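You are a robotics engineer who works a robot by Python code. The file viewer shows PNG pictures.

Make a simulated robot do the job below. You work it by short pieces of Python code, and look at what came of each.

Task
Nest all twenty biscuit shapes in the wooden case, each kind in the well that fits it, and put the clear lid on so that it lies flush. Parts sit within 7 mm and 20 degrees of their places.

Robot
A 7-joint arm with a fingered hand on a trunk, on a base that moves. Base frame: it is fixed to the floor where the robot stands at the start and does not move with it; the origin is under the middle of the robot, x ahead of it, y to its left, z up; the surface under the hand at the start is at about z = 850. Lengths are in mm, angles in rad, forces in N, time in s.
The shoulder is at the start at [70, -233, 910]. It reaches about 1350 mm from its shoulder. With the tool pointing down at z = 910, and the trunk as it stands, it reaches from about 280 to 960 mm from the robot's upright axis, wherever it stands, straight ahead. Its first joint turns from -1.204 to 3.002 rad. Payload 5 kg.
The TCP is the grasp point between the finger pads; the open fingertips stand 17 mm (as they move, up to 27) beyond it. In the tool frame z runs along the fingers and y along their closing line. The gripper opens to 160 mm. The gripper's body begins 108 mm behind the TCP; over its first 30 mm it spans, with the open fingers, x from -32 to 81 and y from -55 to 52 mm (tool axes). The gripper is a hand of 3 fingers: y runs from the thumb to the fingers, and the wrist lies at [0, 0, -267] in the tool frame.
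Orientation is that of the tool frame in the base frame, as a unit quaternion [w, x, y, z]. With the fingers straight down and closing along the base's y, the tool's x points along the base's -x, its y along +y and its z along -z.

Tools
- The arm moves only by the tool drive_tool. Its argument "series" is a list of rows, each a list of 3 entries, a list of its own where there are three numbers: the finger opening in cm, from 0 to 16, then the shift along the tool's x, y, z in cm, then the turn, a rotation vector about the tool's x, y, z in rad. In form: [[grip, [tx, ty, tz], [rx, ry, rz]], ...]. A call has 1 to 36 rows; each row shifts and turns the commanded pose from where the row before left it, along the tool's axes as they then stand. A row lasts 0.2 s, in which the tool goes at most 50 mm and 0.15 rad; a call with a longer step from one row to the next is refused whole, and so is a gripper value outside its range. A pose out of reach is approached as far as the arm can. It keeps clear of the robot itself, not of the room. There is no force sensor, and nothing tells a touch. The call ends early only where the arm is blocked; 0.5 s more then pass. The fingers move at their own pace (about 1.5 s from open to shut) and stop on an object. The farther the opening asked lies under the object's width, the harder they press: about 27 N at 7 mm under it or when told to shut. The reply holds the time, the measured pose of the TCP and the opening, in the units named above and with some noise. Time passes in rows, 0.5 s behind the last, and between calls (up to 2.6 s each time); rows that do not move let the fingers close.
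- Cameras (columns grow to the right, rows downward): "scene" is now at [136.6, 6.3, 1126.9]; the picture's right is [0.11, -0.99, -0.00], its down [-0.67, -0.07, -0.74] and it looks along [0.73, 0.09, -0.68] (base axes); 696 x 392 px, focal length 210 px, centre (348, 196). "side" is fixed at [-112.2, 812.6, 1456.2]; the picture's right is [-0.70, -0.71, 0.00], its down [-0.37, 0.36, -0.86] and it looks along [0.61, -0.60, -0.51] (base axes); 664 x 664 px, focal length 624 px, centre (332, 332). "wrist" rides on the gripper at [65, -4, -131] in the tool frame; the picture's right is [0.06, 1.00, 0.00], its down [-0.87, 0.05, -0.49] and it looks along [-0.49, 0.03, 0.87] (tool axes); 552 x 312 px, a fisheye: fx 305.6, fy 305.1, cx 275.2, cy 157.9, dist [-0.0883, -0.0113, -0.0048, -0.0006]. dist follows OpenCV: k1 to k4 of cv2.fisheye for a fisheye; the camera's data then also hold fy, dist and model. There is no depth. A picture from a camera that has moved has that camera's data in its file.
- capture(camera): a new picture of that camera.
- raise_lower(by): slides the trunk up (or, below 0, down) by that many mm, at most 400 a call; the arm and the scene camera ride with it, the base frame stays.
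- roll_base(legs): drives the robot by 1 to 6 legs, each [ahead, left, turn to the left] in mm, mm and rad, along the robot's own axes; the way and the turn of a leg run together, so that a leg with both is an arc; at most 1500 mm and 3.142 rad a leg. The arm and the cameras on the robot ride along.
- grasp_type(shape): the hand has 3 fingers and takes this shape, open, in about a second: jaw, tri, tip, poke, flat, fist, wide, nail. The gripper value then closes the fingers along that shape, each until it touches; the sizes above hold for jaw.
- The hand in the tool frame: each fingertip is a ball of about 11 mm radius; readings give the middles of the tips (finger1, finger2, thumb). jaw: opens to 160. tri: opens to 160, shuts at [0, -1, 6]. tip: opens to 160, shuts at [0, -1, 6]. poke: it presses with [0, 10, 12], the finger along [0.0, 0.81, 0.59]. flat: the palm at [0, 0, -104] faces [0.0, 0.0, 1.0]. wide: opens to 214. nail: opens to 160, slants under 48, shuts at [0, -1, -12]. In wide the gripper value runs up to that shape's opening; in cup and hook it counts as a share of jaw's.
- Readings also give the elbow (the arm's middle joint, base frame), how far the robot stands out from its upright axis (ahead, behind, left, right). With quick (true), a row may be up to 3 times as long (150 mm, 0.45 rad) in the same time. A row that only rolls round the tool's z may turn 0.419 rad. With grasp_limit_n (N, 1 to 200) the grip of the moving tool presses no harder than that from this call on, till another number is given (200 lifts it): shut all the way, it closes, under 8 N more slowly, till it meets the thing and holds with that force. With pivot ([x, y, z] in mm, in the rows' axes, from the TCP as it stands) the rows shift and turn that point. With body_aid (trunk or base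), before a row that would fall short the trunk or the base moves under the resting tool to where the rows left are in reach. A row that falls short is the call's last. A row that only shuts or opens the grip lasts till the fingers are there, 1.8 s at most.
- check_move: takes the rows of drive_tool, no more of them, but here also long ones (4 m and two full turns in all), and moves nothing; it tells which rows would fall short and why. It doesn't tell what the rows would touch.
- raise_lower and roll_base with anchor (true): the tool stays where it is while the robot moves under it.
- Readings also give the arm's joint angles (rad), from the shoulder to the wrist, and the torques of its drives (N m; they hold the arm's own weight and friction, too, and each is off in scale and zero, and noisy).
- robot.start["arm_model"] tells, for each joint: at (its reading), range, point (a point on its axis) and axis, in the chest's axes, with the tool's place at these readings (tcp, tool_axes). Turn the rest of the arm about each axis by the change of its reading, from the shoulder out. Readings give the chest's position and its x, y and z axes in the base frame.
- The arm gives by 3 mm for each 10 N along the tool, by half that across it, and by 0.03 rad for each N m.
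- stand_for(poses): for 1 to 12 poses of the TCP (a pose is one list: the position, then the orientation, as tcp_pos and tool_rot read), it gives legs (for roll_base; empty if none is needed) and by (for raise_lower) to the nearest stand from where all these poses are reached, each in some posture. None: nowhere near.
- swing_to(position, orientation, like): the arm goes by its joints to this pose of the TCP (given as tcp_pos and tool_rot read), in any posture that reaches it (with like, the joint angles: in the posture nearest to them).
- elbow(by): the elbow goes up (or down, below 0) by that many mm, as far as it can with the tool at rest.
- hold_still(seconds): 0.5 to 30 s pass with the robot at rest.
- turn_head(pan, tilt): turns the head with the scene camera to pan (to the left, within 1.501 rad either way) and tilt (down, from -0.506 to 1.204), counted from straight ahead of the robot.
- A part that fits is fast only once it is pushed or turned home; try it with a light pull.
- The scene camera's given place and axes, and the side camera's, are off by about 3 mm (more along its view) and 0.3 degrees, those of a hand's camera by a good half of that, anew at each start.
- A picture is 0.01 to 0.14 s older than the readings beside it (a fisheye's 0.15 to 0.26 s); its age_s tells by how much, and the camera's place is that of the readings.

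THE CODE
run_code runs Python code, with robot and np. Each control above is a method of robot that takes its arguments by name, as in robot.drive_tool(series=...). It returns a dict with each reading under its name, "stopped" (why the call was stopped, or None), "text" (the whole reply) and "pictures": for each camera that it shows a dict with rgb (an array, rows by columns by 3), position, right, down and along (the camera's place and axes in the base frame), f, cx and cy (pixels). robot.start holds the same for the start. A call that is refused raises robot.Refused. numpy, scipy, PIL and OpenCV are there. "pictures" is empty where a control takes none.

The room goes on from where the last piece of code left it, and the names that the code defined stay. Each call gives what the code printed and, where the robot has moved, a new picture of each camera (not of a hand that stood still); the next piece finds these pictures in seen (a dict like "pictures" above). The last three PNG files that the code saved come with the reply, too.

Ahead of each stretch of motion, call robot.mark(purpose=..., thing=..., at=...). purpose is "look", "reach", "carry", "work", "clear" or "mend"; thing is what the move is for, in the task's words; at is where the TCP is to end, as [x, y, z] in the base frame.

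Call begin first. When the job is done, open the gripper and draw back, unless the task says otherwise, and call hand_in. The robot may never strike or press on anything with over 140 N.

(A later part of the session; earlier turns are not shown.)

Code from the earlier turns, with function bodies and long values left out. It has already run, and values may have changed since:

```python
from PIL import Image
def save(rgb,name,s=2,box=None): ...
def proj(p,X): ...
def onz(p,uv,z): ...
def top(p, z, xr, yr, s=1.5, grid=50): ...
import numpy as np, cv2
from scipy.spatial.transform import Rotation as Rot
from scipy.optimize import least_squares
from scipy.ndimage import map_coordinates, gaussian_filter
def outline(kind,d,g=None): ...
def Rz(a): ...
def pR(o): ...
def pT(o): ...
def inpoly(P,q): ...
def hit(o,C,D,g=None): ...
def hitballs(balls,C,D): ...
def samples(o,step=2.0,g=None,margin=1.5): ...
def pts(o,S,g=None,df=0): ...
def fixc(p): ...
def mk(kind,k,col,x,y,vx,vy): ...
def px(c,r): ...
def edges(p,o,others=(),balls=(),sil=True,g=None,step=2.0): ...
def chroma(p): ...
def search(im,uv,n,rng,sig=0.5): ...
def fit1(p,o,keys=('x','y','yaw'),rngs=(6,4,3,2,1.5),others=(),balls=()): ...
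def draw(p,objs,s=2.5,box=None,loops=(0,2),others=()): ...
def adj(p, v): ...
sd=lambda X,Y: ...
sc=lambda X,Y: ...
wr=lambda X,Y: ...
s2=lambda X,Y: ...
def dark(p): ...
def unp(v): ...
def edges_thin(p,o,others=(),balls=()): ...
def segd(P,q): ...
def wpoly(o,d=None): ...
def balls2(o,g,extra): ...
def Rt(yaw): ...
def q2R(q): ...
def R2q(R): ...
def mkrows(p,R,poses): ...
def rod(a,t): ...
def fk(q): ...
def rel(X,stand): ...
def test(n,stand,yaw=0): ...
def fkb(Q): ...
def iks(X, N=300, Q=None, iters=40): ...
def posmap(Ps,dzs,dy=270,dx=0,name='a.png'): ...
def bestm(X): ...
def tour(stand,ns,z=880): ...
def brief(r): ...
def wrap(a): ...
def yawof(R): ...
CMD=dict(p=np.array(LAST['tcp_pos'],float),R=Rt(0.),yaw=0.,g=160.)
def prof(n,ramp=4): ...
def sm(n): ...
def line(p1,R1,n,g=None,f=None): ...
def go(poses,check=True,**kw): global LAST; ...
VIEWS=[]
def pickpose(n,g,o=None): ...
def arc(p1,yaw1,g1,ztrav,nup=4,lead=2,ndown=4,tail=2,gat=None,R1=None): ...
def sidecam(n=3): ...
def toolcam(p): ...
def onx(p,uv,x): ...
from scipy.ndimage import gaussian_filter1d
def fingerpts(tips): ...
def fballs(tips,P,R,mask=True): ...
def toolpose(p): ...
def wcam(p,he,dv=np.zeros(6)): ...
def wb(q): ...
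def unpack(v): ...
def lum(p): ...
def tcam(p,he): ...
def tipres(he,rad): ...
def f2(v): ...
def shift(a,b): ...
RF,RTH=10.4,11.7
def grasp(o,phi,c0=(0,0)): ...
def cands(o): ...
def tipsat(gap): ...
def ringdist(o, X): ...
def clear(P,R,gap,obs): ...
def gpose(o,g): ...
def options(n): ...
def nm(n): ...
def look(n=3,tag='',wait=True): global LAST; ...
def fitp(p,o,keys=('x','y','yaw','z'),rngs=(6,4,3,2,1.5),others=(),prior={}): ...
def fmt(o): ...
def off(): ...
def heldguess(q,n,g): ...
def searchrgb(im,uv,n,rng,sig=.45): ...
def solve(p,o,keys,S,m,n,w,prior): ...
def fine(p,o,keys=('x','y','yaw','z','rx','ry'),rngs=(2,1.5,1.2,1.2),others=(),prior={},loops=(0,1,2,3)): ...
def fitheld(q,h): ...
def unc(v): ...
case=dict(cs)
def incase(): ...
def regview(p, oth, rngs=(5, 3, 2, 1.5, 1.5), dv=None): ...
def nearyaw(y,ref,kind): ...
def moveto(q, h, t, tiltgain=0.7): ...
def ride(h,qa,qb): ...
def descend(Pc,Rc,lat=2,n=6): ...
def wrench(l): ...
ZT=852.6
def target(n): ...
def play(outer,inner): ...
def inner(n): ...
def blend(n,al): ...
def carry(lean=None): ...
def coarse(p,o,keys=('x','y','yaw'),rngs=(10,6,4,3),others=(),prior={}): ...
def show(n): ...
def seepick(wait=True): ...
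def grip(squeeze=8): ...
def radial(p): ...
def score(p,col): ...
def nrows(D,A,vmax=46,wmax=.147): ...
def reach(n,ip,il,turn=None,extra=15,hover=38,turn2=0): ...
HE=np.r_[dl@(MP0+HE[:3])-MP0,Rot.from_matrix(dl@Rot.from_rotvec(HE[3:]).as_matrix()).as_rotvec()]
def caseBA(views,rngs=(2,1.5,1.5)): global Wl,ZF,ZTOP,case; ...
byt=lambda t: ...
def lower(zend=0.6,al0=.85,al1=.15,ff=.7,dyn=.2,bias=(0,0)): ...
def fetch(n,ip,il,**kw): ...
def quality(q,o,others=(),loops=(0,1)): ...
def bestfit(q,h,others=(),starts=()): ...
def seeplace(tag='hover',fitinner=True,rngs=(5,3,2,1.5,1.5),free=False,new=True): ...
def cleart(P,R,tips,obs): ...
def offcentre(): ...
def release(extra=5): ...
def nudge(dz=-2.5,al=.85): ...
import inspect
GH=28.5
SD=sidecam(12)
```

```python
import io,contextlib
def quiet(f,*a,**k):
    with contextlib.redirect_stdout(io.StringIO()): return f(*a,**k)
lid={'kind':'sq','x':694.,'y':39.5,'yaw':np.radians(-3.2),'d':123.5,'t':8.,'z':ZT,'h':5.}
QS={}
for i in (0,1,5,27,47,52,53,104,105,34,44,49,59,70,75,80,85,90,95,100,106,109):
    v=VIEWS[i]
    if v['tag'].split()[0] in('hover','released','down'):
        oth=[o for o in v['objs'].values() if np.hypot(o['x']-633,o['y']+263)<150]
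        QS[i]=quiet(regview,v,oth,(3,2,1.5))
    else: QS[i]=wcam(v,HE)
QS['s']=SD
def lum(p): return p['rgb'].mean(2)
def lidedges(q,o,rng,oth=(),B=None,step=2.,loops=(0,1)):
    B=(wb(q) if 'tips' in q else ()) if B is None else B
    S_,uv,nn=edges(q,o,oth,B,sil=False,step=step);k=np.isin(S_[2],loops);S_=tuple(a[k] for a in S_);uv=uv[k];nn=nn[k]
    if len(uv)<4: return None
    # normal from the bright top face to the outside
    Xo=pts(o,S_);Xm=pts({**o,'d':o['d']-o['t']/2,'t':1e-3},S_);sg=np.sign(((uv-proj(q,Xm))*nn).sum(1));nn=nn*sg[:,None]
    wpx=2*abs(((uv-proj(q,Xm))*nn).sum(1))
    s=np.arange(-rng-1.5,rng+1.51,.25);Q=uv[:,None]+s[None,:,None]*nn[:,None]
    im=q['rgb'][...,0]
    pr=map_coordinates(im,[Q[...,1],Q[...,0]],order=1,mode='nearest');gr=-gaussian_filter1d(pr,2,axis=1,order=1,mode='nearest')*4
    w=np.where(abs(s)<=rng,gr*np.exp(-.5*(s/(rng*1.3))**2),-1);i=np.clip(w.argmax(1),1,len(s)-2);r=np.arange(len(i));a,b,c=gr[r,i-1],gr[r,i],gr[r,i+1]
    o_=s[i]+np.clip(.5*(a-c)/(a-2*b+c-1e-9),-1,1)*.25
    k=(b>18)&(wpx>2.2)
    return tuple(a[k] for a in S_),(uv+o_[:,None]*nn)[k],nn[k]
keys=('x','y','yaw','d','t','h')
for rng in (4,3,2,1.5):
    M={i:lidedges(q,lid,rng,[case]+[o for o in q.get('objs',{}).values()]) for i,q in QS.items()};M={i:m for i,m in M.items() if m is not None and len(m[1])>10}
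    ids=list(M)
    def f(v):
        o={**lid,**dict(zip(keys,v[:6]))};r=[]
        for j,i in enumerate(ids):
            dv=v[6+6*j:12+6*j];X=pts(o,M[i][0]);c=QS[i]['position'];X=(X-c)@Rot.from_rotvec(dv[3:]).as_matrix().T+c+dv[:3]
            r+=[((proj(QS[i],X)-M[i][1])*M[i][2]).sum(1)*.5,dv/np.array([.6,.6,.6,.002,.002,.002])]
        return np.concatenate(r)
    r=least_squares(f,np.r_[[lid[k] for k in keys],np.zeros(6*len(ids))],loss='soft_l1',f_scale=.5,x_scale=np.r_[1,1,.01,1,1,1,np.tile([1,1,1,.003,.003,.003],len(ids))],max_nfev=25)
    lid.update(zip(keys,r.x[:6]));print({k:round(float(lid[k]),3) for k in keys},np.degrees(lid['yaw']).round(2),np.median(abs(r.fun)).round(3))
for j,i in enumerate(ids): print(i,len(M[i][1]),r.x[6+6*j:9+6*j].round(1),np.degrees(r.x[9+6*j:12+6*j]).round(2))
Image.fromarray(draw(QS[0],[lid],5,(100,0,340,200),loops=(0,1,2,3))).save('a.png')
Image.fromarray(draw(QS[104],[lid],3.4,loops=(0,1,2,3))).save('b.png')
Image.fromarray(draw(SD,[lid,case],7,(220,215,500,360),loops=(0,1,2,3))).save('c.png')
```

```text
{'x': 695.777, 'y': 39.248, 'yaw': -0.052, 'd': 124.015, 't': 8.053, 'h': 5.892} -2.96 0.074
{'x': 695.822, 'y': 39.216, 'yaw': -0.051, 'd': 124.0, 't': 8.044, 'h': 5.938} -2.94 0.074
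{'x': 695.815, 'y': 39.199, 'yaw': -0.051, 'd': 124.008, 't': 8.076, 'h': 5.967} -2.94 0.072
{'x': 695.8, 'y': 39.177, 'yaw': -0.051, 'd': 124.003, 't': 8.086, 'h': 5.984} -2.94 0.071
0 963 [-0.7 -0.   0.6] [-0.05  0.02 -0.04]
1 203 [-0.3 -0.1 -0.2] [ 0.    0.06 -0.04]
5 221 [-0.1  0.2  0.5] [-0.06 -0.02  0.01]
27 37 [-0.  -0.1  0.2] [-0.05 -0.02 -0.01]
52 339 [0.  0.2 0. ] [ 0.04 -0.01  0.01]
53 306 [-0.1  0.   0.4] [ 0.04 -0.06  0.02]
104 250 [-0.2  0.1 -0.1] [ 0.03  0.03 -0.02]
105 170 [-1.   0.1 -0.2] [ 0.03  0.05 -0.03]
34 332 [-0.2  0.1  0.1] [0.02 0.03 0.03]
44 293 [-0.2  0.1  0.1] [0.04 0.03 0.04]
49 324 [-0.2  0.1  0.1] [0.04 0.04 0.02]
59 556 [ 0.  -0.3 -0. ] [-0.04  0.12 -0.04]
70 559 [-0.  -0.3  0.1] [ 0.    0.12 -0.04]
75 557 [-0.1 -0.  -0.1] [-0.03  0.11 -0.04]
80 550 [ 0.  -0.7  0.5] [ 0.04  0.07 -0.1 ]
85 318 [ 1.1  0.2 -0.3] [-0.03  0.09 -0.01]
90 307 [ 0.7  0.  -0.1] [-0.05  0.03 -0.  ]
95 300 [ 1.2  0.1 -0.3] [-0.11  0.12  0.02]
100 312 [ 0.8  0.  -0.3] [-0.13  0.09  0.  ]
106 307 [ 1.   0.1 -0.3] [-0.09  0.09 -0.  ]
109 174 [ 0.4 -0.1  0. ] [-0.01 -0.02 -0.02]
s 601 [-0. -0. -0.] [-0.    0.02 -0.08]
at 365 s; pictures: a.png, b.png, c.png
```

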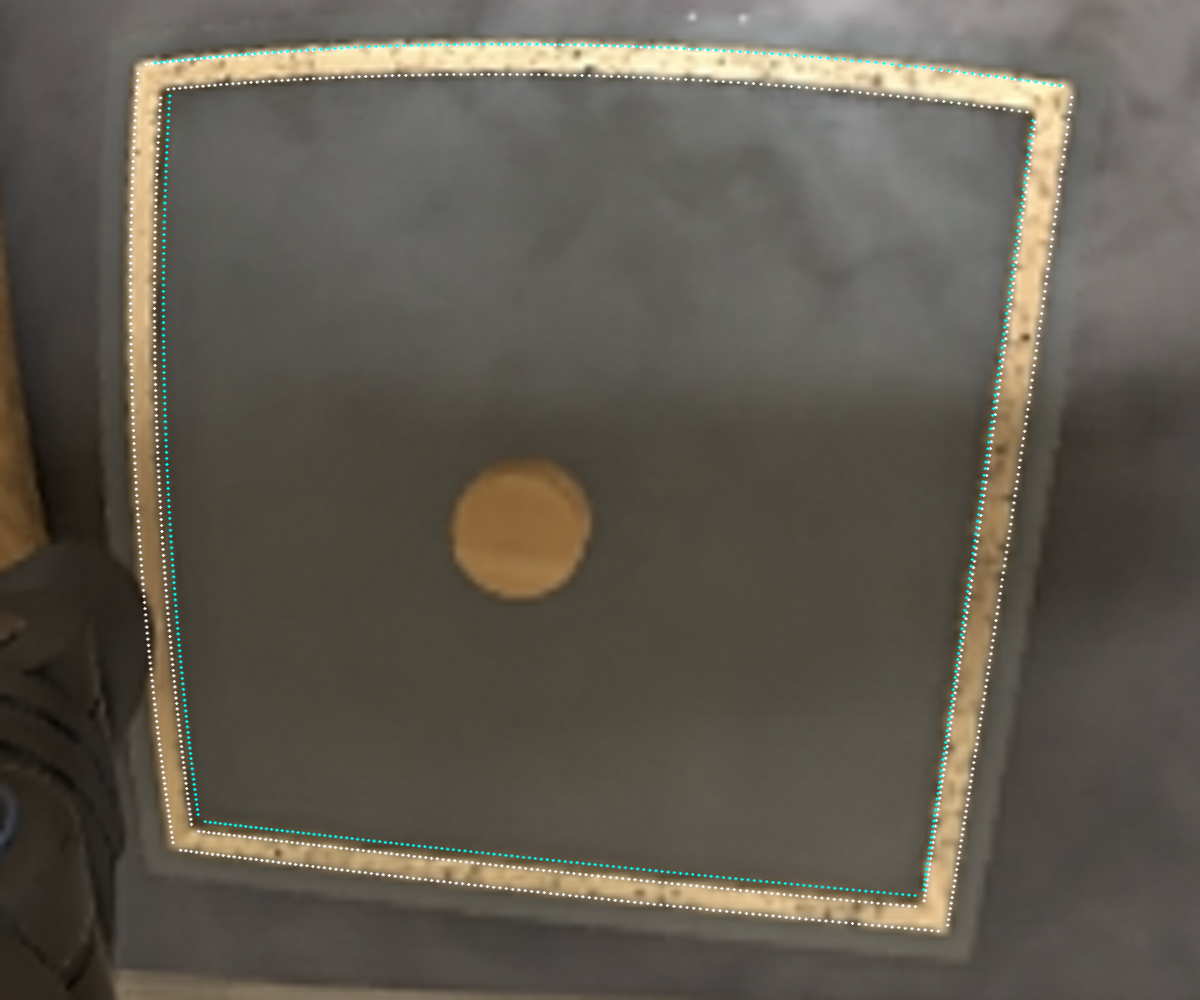

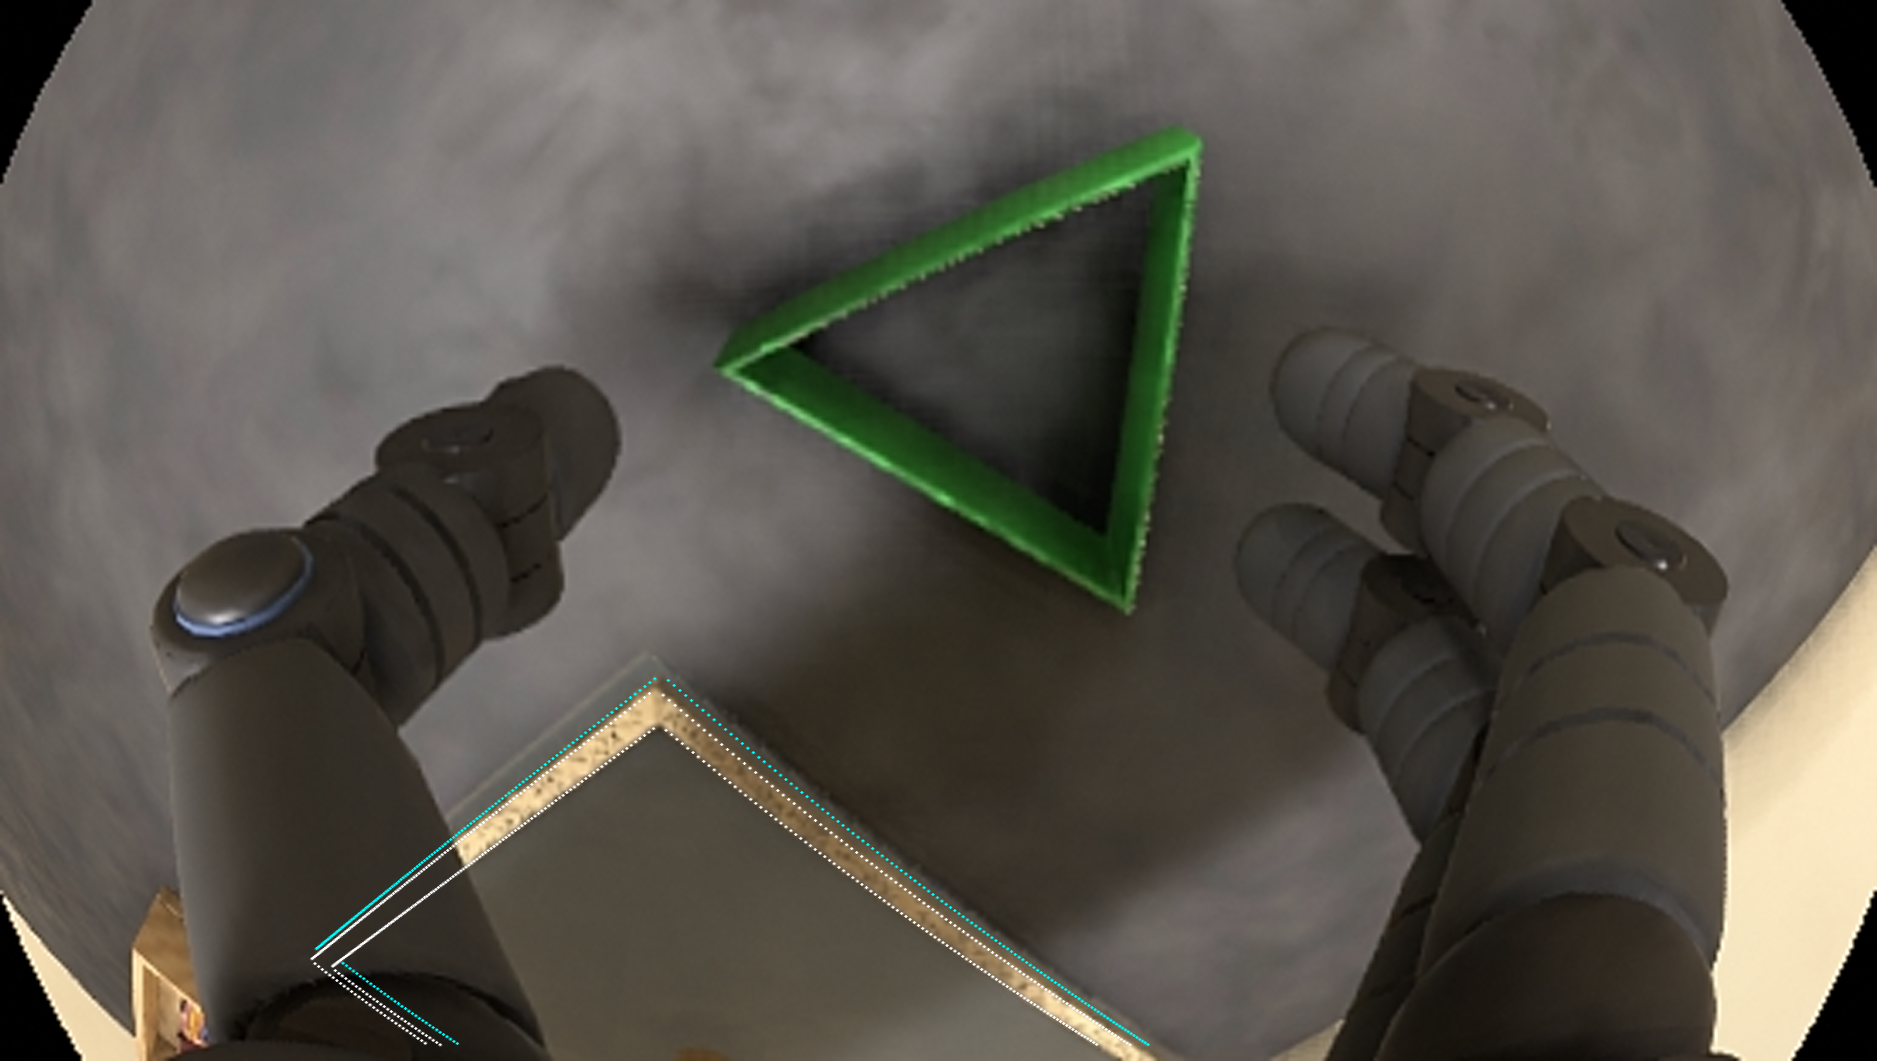

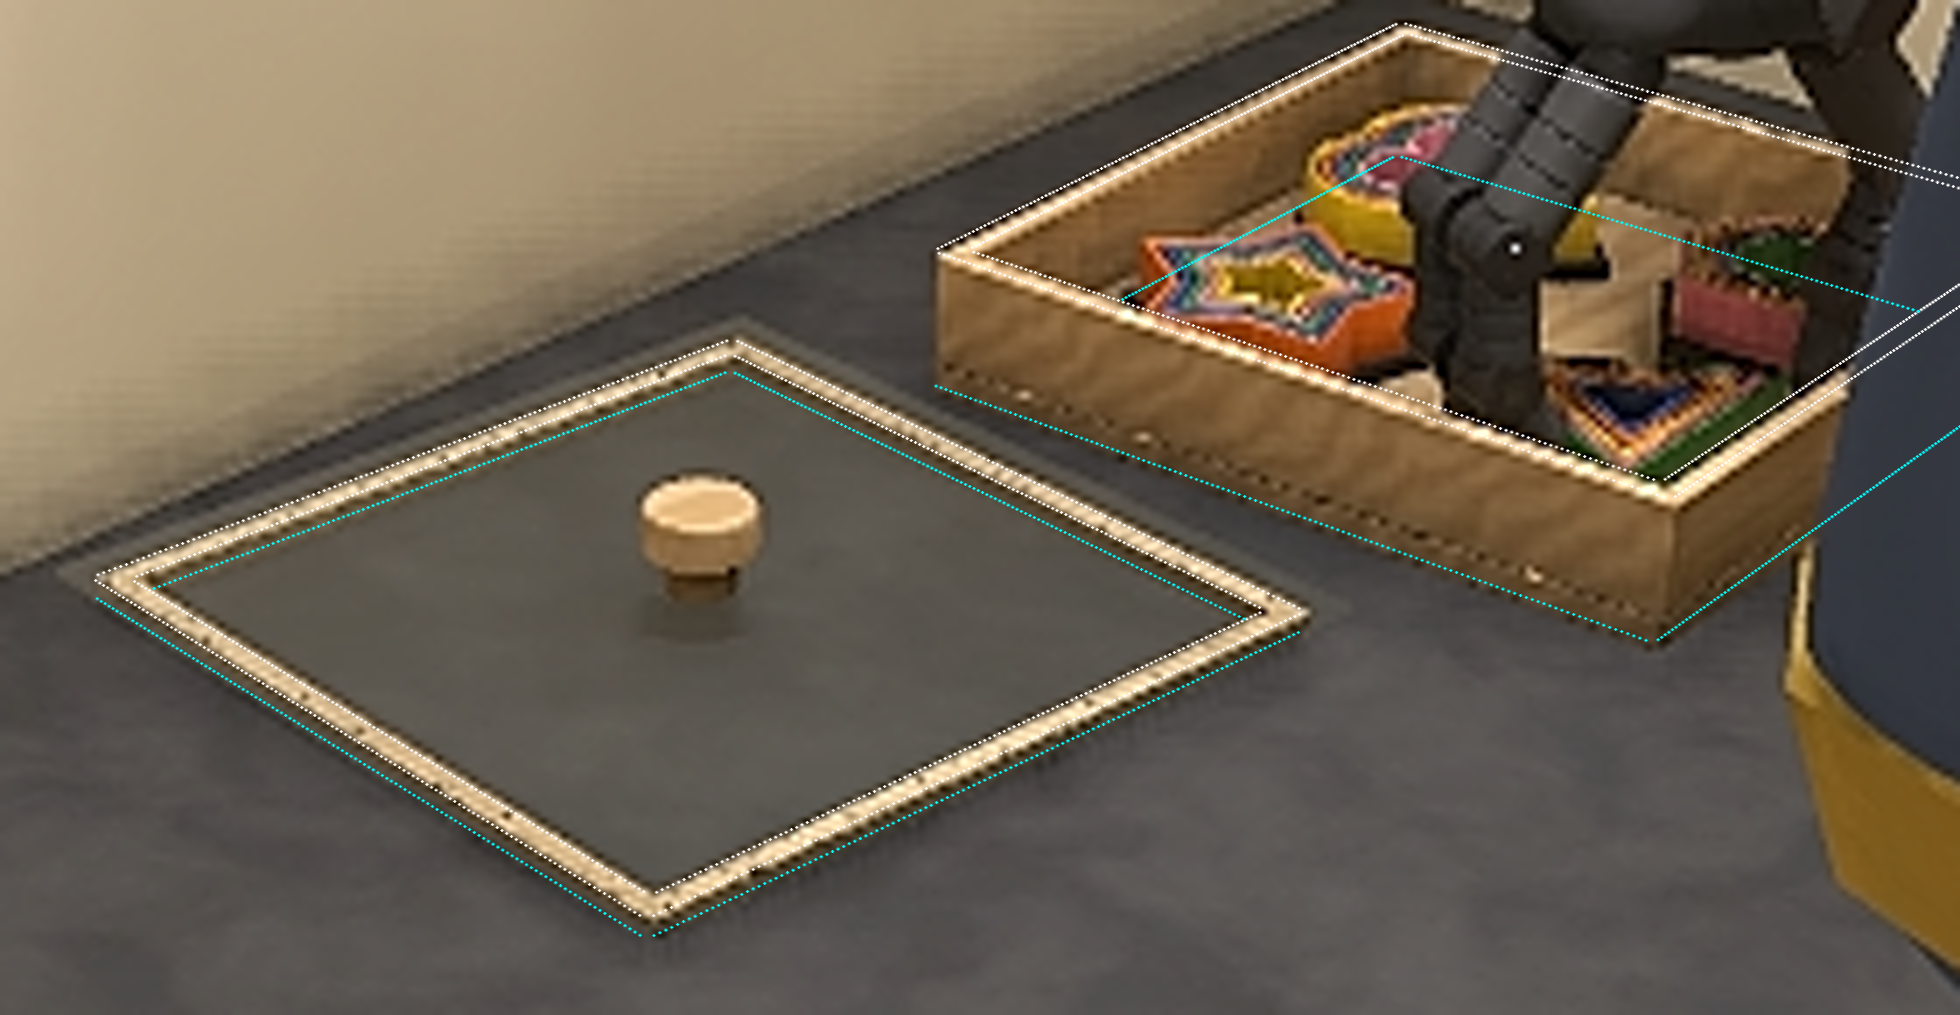

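```python
cs=dict(case)
Q2={}
for i,v in enumerate(VIEWS):
    t=v['tag'].split()[0]
    if t in('hover',) or i in (0,):
        oth=[o for o in v['objs'].values() if np.hypot(o['x']-633,o['y']+263)<150]
        Q2[i]=QS[i] if i in QS else quiet(regview,v,oth,(3,2,1.5))
for i in (1,52,78,88,89,5,104): Q2[i]=wcam(VIEWS[i],HE)
Q2['s']=SD
print(len(Q2))
def joint(lid,cs,Q2,rngs=(2,1.5),usewells=True):
    kl=('x','y','yaw','d','t','h');kc=('x','y','yaw','d','t','h')
    for rng in rngs:
        M={}
        for i,q in Q2.items():
            ob=list(q.get('objs',{}).values());a=lidedges(q,lid,rng,[cs]+ob,step=4);b=lidedges(q,cs,rng,ob,step=4)
            M[i]=[m if m is not None and len(m[1])>6 else None for m in(a,b)]
        ids=[i for i in M if any(m is not None for m in M[i])]
        def f(v):
            os_=[{**lid,**dict(zip(kl,v[:6]))},{**cs,**dict(zip(kc,v[6:12]))}];r=[]
            for j,i in enumerate(ids):
                dv=v[12+6*j:18+6*j];c=Q2[i]['position'];Rr=Rot.from_rotvec(dv[3:]).as_matrix()
                for o,m in zip(os_,M[i]):
                    if m is not None: r.append(((proj(Q2[i],(pts(o,m[0])-c)@Rr.T+c+dv[:3])-m[1])*m[2]).sum(1)*.7)
                r.append(dv/np.array([.5,.5,.5,.002,.002,.002]))
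            return np.concatenate(r)
        x0=np.r_[[lid[k] for k in kl],[cs[k] for k in kc],np.zeros(6*len(ids))]
        r=least_squares(f,x0,loss='soft_l1',f_scale=.5,x_scale=np.r_[np.tile([1,1,.01,1,1,1],2),np.tile([1,1,1,.003,.003,.003],len(ids))],max_nfev=10)
        lid={**lid,**dict(zip(kl,r.x[:6]))};cs={**cs,**dict(zip(kc,r.x[6:12]))}
        print({k:round(float(lid[k]),3) for k in kl},{k:round(float(cs[k]),3) for k in kc},np.degrees([lid['yaw'],cs['yaw']]).round(2),np.median(abs(r.fun)).round(3))
    return lid,cs,M,ids,r
lid2,cs2,M,ids,r=joint(lid,cs,Q2)
# residuals in mm per side and loop
for nm_,o,kk in(('lid',lid2,0),('case',cs2,1)):
    acc={}
    for j,i in enumerate(ids):
        m=M[i][kk]
        if m is None: continue
        dv=r.x[12+6*j:18+6*j];c=Q2[i]['position'];Rr=Rot.from_rotvec(dv[3:]).as_matrix()
        X=pts(o,m[0]);Y=(onz(Q2[i],m[1],X[0,2]+dv[2])-dv[:3]-c)@Rr+c;L=(Y-[o['x'],o['y'],0])@Rz(o['yaw']);L0=(X-[o['x'],o['y'],0])@Rz(o['yaw'])
        ax=abs(L0[:,:2]).argmax(1)
        for a,l,l0,lp in zip(ax,L,L0,m[0][2]): acc.setdefault((int(a),int(np.sign(l0[a])),int(lp)),[]).append(abs(l[a]))
    for k in sorted(acc): print(nm_,k,len(acc[k]),np.median(acc[k]).round(2),np.std(acc[k]).round(2))
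```

```text
Traceback (most recent call last):
  File "code88", line 6, in <module>
    oth=[o for o in v['objs'].values() if np.hypot(o['x']-633,o['y']+263)<150]
                    ~^^^^^^^^
KeyError: 'objs'
at 365 s; pictures: none, as the robot has not moved
```

```python
cs=dict(case)
Q2={0:QS[0]}
for i,v in enumerate(VIEWS):
    t=v['tag'].split()[0]
    if t in('hover',) and 'objs' in v:
        oth=[o for o in v['objs'].values() if np.hypot(o['x']-633,o['y']+263)<150]
        Q2[i]=QS[i] if i in QS else quiet(regview,v,oth,(3,2,1.5))
for i in (1,52,78,88,89,5,104): Q2[i]=wcam(VIEWS[i],HE)
Q2['s']=SD
print(len(Q2))
def joint(lid,cs,Q2,rngs=(2,1.5),usewells=True):
    kl=('x','y','yaw','d','t','h');kc=('x','y','yaw','d','t','h')
    for rng in rngs:
        M={}
        for i,q in Q2.items():
            ob=list(q.get('objs',{}).values());a=lidedges(q,lid,rng,[cs]+ob,step=4);b=lidedges(q,cs,rng,ob,step=4)
            M[i]=[m if m is not None and len(m[1])>6 else None for m in(a,b)]
        ids=[i for i in M if any(m is not None for m in M[i])]
        def f(v):
            os_=[{**lid,**dict(zip(kl,v[:6]))},{**cs,**dict(zip(kc,v[6:12]))}];r=[]
            for j,i in enumerate(ids):
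                dv=v[12+6*j:18+6*j];c=Q2[i]['position'];Rr=Rot.from_rotvec(dv[3:]).as_matrix()
                for o,m in zip(os_,M[i]):
                    if m is not None: r.append(((proj(Q2[i],(pts(o,m[0])-c)@Rr.T+c+dv[:3])-m[1])*m[2]).sum(1)*.7)
                r.append(dv/np.array([.5,.5,.5,.002,.002,.002]))
            return np.concatenate(r)
        x0=np.r_[[lid[k] for k in kl],[cs[k] for k in kc],np.zeros(6*len(ids))]
        r=least_squares(f,x0,loss='soft_l1',f_scale=.5,x_scale=np.r_[np.tile([1,1,.01,1,1,1],2),np.tile([1,1,1,.003,.003,.003],len(ids))],max_nfev=10)
        lid={**lid,**dict(zip(kl,r.x[:6]))};cs={**cs,**dict(zip(kc,r.x[6:12]))}
        print({k:round(float(lid[k]),3) for k in kl},{k:round(float(cs[k]),3) for k in kc},np.degrees([lid['yaw'],cs['yaw']]).round(2),np.median(abs(r.fun)).round(3))
    return lid,cs,M,ids,r
lid2,cs2,M,ids,r=joint(lid,cs,Q2)
for nm_,o,kk in(('lid',lid2,0),('case',cs2,1)):
    acc={}
    for j,i in enumerate(ids):
        m=M[i][kk]
        if m is None: continue
        dv=r.x[12+6*j:18+6*j];c=Q2[i]['position'];Rr=Rot.from_rotvec(dv[3:]).as_matrix()
        X=pts(o,m[0]);Y=(onz(Q2[i],m[1],X[0,2]+dv[2])-dv[:3]-c)@Rr+c;L=(Y-[o['x'],o['y'],0])@Rz(o['yaw']);L0=(X-[o['x'],o['y'],0])@Rz(o['yaw'])
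        ax=abs(L0[:,:2]).argmax(1)
        for a,l,l0,lp in zip(ax,L,L0,m[0][2]): acc.setdefault((int(a),int(np.sign(l0[a])),int(lp)),[]).append(abs(l[a]))
    for k in sorted(acc): print(nm_,k,len(acc[k]),np.median(acc[k]).round(2),np.std(acc[k]).round(2))
```

```text
29
{'x': 696.001, 'y': 39.068, 'yaw': -0.052, 'd': 123.992, 't': 8.069, 'h': 6.142} {'x': 633.177, 'y': -263.548, 'yaw': 0.085, 'd': 132.724, 't': 7.751, 'h': 44.976} [-2.97  4.86] 0.103
{'x': 695.997, 'y': 39.108, 'yaw': -0.052, 'd': 124.016, 't': 8.08, 'h': 6.137} {'x': 633.157, 'y': -263.542, 'yaw': 0.085, 'd': 132.779, 't': 7.745, 'h': 44.846} [-2.97  4.86] 0.101
lid (0, -1, 0) 730 124.24 0.65
lid (0, -1, 1) 759 116.14 0.54
lid (0, 1, 0) 775 123.91 1.02
lid (0, 1, 1) 792 115.89 0.99
lid (1, -1, 0) 444 124.03 0.49
lid (1, -1, 1) 517 115.84 1.28
lid (1, 1, 0) 220 124.27 0.48
lid (1, 1, 1) 233 116.11 0.48
case (0, -1, 0) 728 132.79 0.69
case (0, -1, 1) 689 125.14 0.58
case (0, 1, 0) 452 132.81 0.31
case (0, 1, 1) 304 124.92 0.4
case (1, -1, 0) 456 132.93 0.46
case (1, -1, 1) 334 125.09 0.34
case (1, 1, 0) 496 133.03 1.06
case (1, 1, 1) 556 125.14 0.38
at 365 s; pictures: none, as the robot has not moved
```

```python
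lid=dict(lid2);CS=dict(cs2);print(CS['z']+CS['h'])
def circ(c,r,z,n=60):
    a=np.linspace(0,2*np.pi,n,endpoint=False);return np.c_[c[0]+r*np.cos(a),c[1]+r*np.sin(a),np.full(n,z)]
def over(p,Xs,box,s):
    im=cv2.resize(np.clip(p['rgb'],0,255).astype(np.uint8)[box[1]:box[3],box[0]:box[2]],None,fx=s,fy=s,interpolation=cv2.INTER_CUBIC)
    for X,col in Xs:
        for u in proj(p,X): cv2.circle(im,tuple(np.round(((u-box[:2]+.5)*s-.5)*16).astype(int).tolist()),16,col,-1,cv2.LINE_AA,4)
    return im
# side camera registered on the lid
def regcam(q,objs,rngs=(2,1.5),sg=np.array([1.,1.,1.,.003,.003,.003]),oth=()):
    q0=q;dv=np.zeros(6)
    def mk(dv):
        Rr=Rot.from_rotvec(dv[3:]).as_matrix();return {**q0,'position':q0['position']+dv[:3],**{k:Rr@q0[k] for k in('right','down','along')}}
    for rng in rngs:
        q=mk(dv);M=[(o,lidedges(q,o,rng,[a for a in objs if a is not o]+list(oth))) for o in objs];M=[(pts(o,m[0]),m[1],m[2]) for o,m in M if m is not None]
        r=least_squares(lambda dv:np.r_[np.concatenate([((proj(mk(dv),X)-m)*n).sum(1) for X,m,n in M]),dv/sg],dv,loss='soft_l1',f_scale=.3,x_scale=sg);dv=r.x
    print('regcam',dv[:3].round(1),np.degrees(dv[3:]).round(2),[len(a[0]) for a in M],np.median(abs(r.fun)).round(2));return mk(dv)
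SDr=regcam(SD,[lid,CS]);Q0=regcam(QS[0],[lid]);Q5=regcam(QS[85],[lid]);Q6=regcam(QS[88] if 88 in QS else wcam(VIEWS[88],HE),[lid]);Q7=regcam(QS[52],[lid])
c=(lid['x'],lid['y']);zl=lid['z']+lid['h']
Xs=[(circ(c,15,zl+29),(255,0,0)),(circ(c,15,zl+17),(0,255,0)),(circ(c,8,zl+3),(0,255,255))]
ims=[]
for p,w,s in((SDr,16,20),(Q0,20,16),(Q6,20,16),(Q7,20,16)):
    u=proj(p,np.array([[*c,zl+18]]))[0].round().astype(int);H_,W_=p['rgb'].shape[:2];u=np.clip(u,w,[W_-w,H_-w])
    ims.append(over(p,Xs,(u[0]-w,u[1]-w,u[0]+w,u[1]+w),s))
Image.fromarray(np.vstack([np.hstack(ims[:2]),np.hstack(ims[2:])])).save('a.png')
```

```text
897.5901881584605
regcam [0.  0.3 0.2] [ 0.01 -0.04  0.07] [602, 111] 0.1
regcam [ 1.2 -0.3 -0.2] [0.09 0.03 0.03] [960] 0.17
regcam [-1.3 -0.3  0.5] [ 0.04 -0.12 -0.  ] [323] 0.18
regcam [-0.  0.  0.] [ 0.02 -0.01 -0.01] [112] 0.15
regcam [ 0.1 -0.1  0.1] [-0.09 -0.02 -0.01] [339] 0.1
at 365 s; pictures: a.png
```

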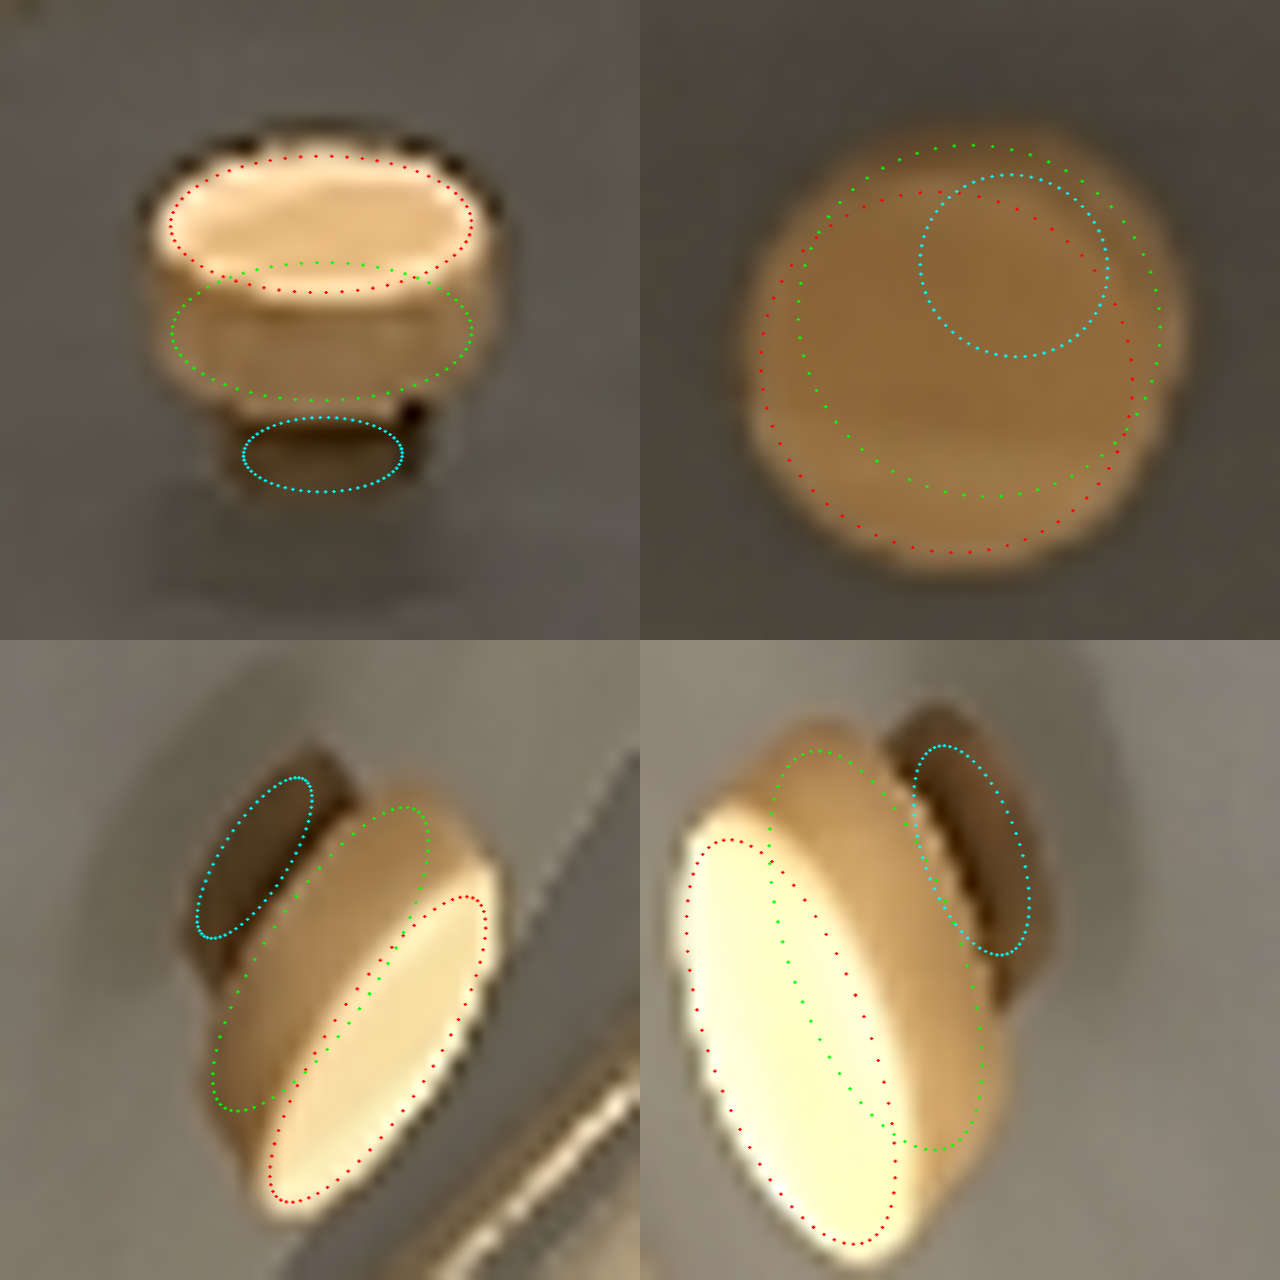

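```python
KR=17.2;KG=KR+np.sqrt((KR+RF)**2-15**2)-RF;KOFF=KR-KG/2;ZG=886.3
def knobpose(l):
    y=l['yaw']-np.pi/4;R=Rt(y);return np.r_[l['x'],l['y'],ZG+l['z']-ZT]-KOFF*R[:,1],y
P,y=knobpose(lid);print(KG,KOFF,P,np.degrees(y))
Ph=P+[0,0,32]-np.array([-.8,2.,.8])
ps=arc(Ph,y,KG+19,ZT+GH+70,nup=7,lead=4,tail=1,gat=4,ndown=4)
for a in ps: print(round(a[0]),a[1].round(1),round(np.degrees(yawof(a[2])),1),end=' | ')
yc=CS['yaw']-np.pi/4;Pc=np.r_[CS['x'],CS['y'],ZG+39]
print(robot.check_move(series=mkrows(CMD['p'],CMD['R'],ps+[(50,P,Rt(y)),(50,P+[0,0,70],Rt(y)),(50,Pc+[0,0,30],Rt(yc)),(50,Pc,Rt(yc))]))['text'])
robot.mark(purpose='reach',thing='clear lid',at=P.tolist())
go(ps,check=False)
def fitlid(q,o,keys=('x','y','yaw','z','rx','ry'),rngs=(4,3,2,1.5,1.5),oth=(),prior={}):
    o={'rx':0.,'ry':0.,**o}
    for rng in rngs:
        S_,m,n=lidedges(q,o,rng,oth);o,res=solve(q,o,keys,S_,m,n,np.ones(len(m)),prior)
    return o,(len(m),round(float(np.median(abs(res))),2))
def fl(o): return f"({o['x']:.2f},{o['y']:.2f},{o['z']:.2f}) yaw {np.degrees(o['yaw']):.2f} tilt {np.degrees(o.get('rx',0)):.2f},{np.degrees(o.get('ry',0)):.2f}"
q=look(3,'above lid');a,e=fitlid(q,lid,oth=[CS]);print(fl(lid),'->',fl(a),e)
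a3,e=fitlid(q,lid,('x','y','yaw','z'),oth=[CS]);print(fl(a3),e)
Image.fromarray(draw(q,[a],3.4,loops=(0,1))).save('a.png')
SD2=sidecam(8);save(SD2['rgb'],'b.png',8,(340,205,500,320))
```

```text
29.968081491569386 2.2159592542153064 [694.35067588  37.62396235 886.3       ] -47.96704204199168
88 [ 548.3 -225.2  894.5] -25.5 | 88 [ 548.3 -225.2  903.1] -25.5 | 88 [ 548.3 -225.2  914.8] -25.5 | 88 [ 548.3 -225.2  927.5] -25.5 | 49 [ 550.1 -222.   939.2] -25.8 | 49 [ 557.3 -209.2  947.8] -26.9 | 49 [ 571.1 -184.8  951.1] -29.0 | 49 [ 590.3 -150.6  951.1] -31.9 | 49 [ 611.3 -113.4  951.1] -35.1 | 49 [632.2 -76.1 951.1] -38.3 | 49 [653.2 -38.9 951.1] -41.5 | 49 [672.4  -4.8 951.1] -44.5 | 49 [686.1  19.6 945.8] -46.6 | 49 [693.4  32.5 934.3] -47.7 | 49 [695.2  35.6 922.8] -48.0 | 49 [695.2  35.6 917.5] -48.0 | every row is in reach
fingertips at the last pose, as now bent (base frame): [[654.0, -210.0, 920.0], [678.0, -229.0, 920.0], [596.0, -303.0, 921.0]]
t=369.0 rows=16 cmd=[695.2  35.6 917.5] yaw=-48.0 err=[-1.8  3.2  1. ] [-0.12  0.3   0.07] gap=49.0 tips=[[14.9, 35.5, 6.7], [-15.1, 35.3, 6.0], [0.0, -37.6, 5.3]] q=[1.494, 0.663, -1.965, 1.698, -1.143, -0.119, 1.861] stop=None
(696.00,39.11,852.60) yaw -2.97 tilt 0.00,0.00 -> (695.29,39.98,854.31) yaw -2.96 tilt -0.07,-0.05 (515, 0.11)
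(695.35,39.93,854.40) yaw -2.97 tilt 0.00,0.00 (516, 0.1)
at 370 s; pictures: scene, wrist, side, a.png, b.png
```

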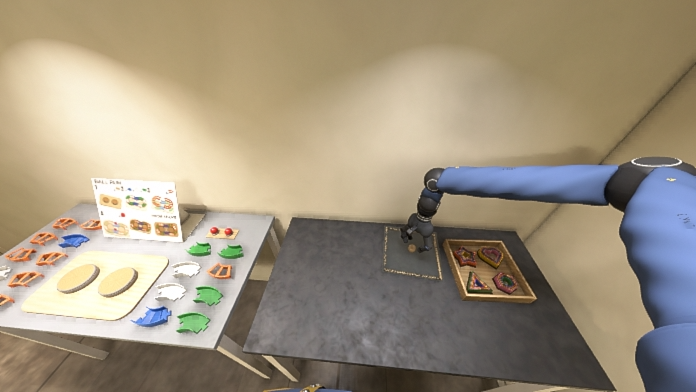

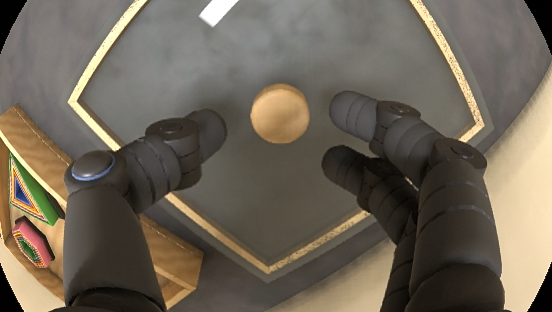

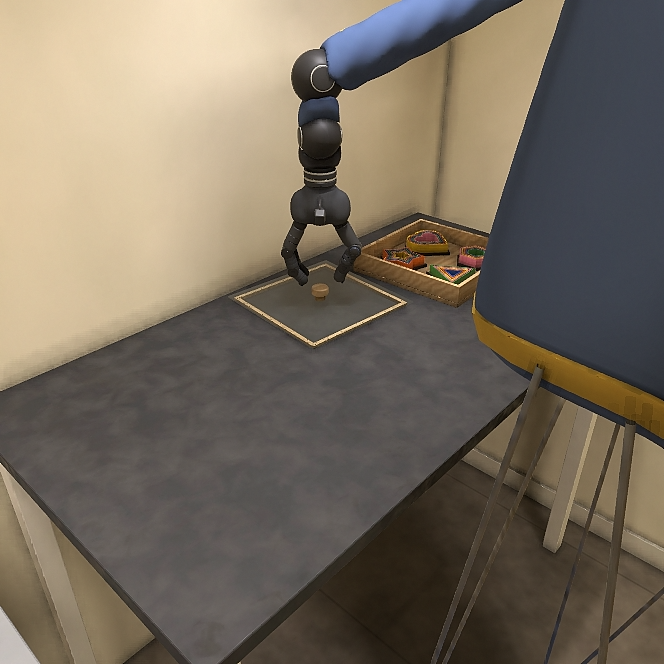

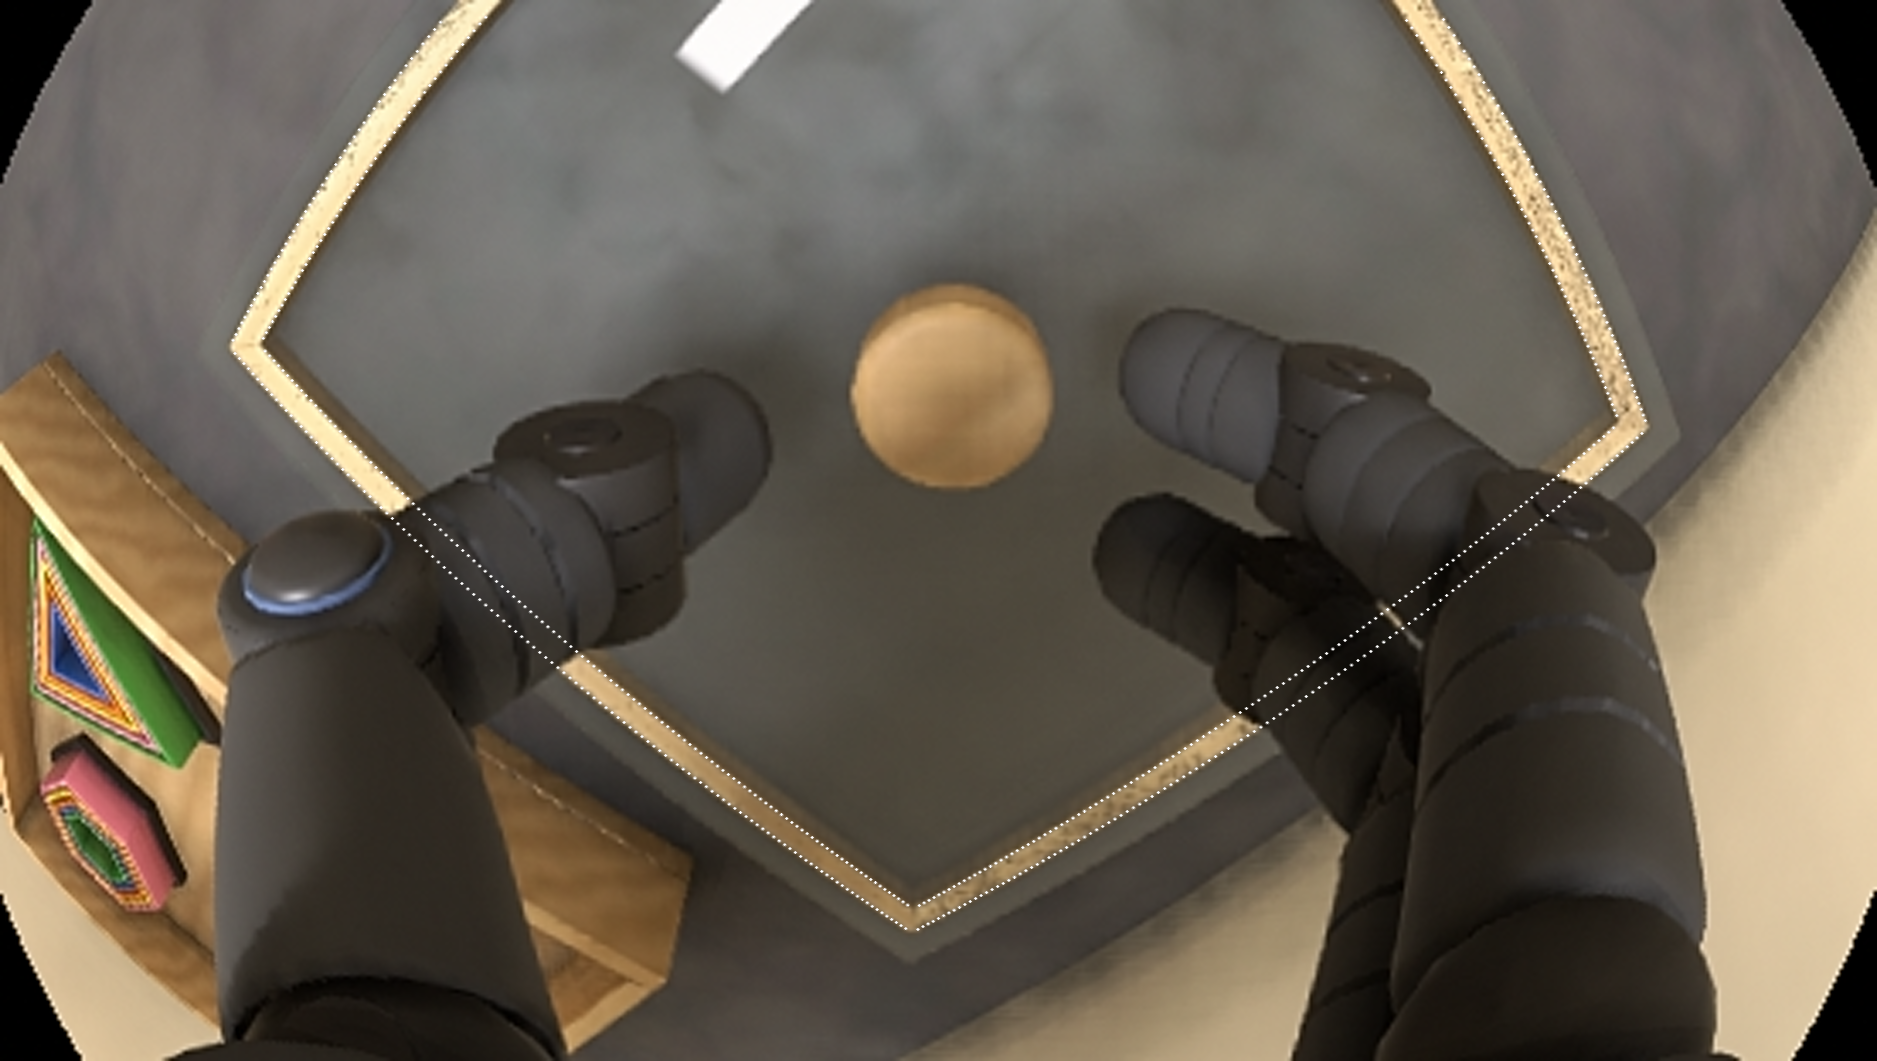

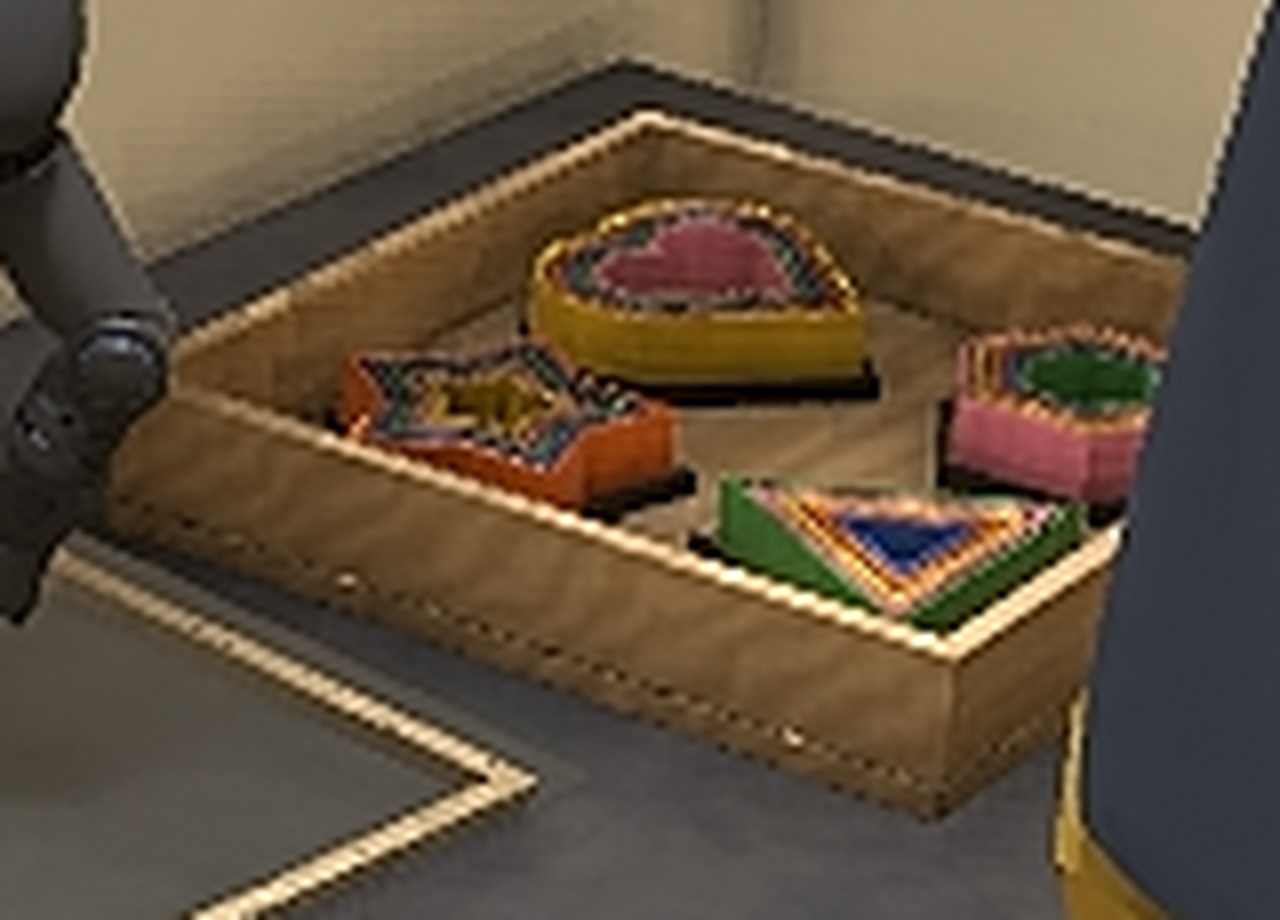

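```python
a,e=fitlid(q,{**a3,'z':853.8},('x','y','yaw'),rngs=(3,2,1.5),oth=[CS]);a={**a3,'z':853.8}
P,y=knobpose(a);print(P,q['P'],(P-q['P']).round(1))
ps=descend(CMD['p']+P-q['P']+[.3,-.3,0],Rt(y),2,4);p,R=ps[-1][1:]
r=go(ps+[(CMD['g'],p,R),(KG-8,p,R)],check=False,grasp_limit_n=14)
qg=look(3,'gripped lid',wait=False);h,e=fitlid(qg,a,oth=[CS]);print(fl(h),e,'in tool',(qg['R'].T@(pT(h)-qg['P'])).round(2))
Image.fromarray(draw(qg,[h],3.4,loops=(0,1))).save('a.png')
```

```text
[693.70781292  38.4488714  887.5       ] [693.46310235  38.88348616 918.65817737] [  0.2  -0.4 -31.2]
t=372.1 rows=7 cmd=[695.7  34.9 886.3] yaw=-48.0 err=[-1.8  3.7  0.9] [-0.01  0.26  0.07] gap=24.2 tips=[[15.1, 22.6, 5.7], [-14.9, 22.0, 6.0], [0.4, -22.5, 4.6]] q=[1.468, 0.648, -1.988, 1.663, -1.103, -0.129, 1.841] stop=None
(695.20,41.20,853.32) yaw -2.88 tilt -0.00,-0.11 (482, 0.13) in tool [ 0.9   2.36 34.16]
at 372 s; pictures: scene, wrist, side, a.png
```

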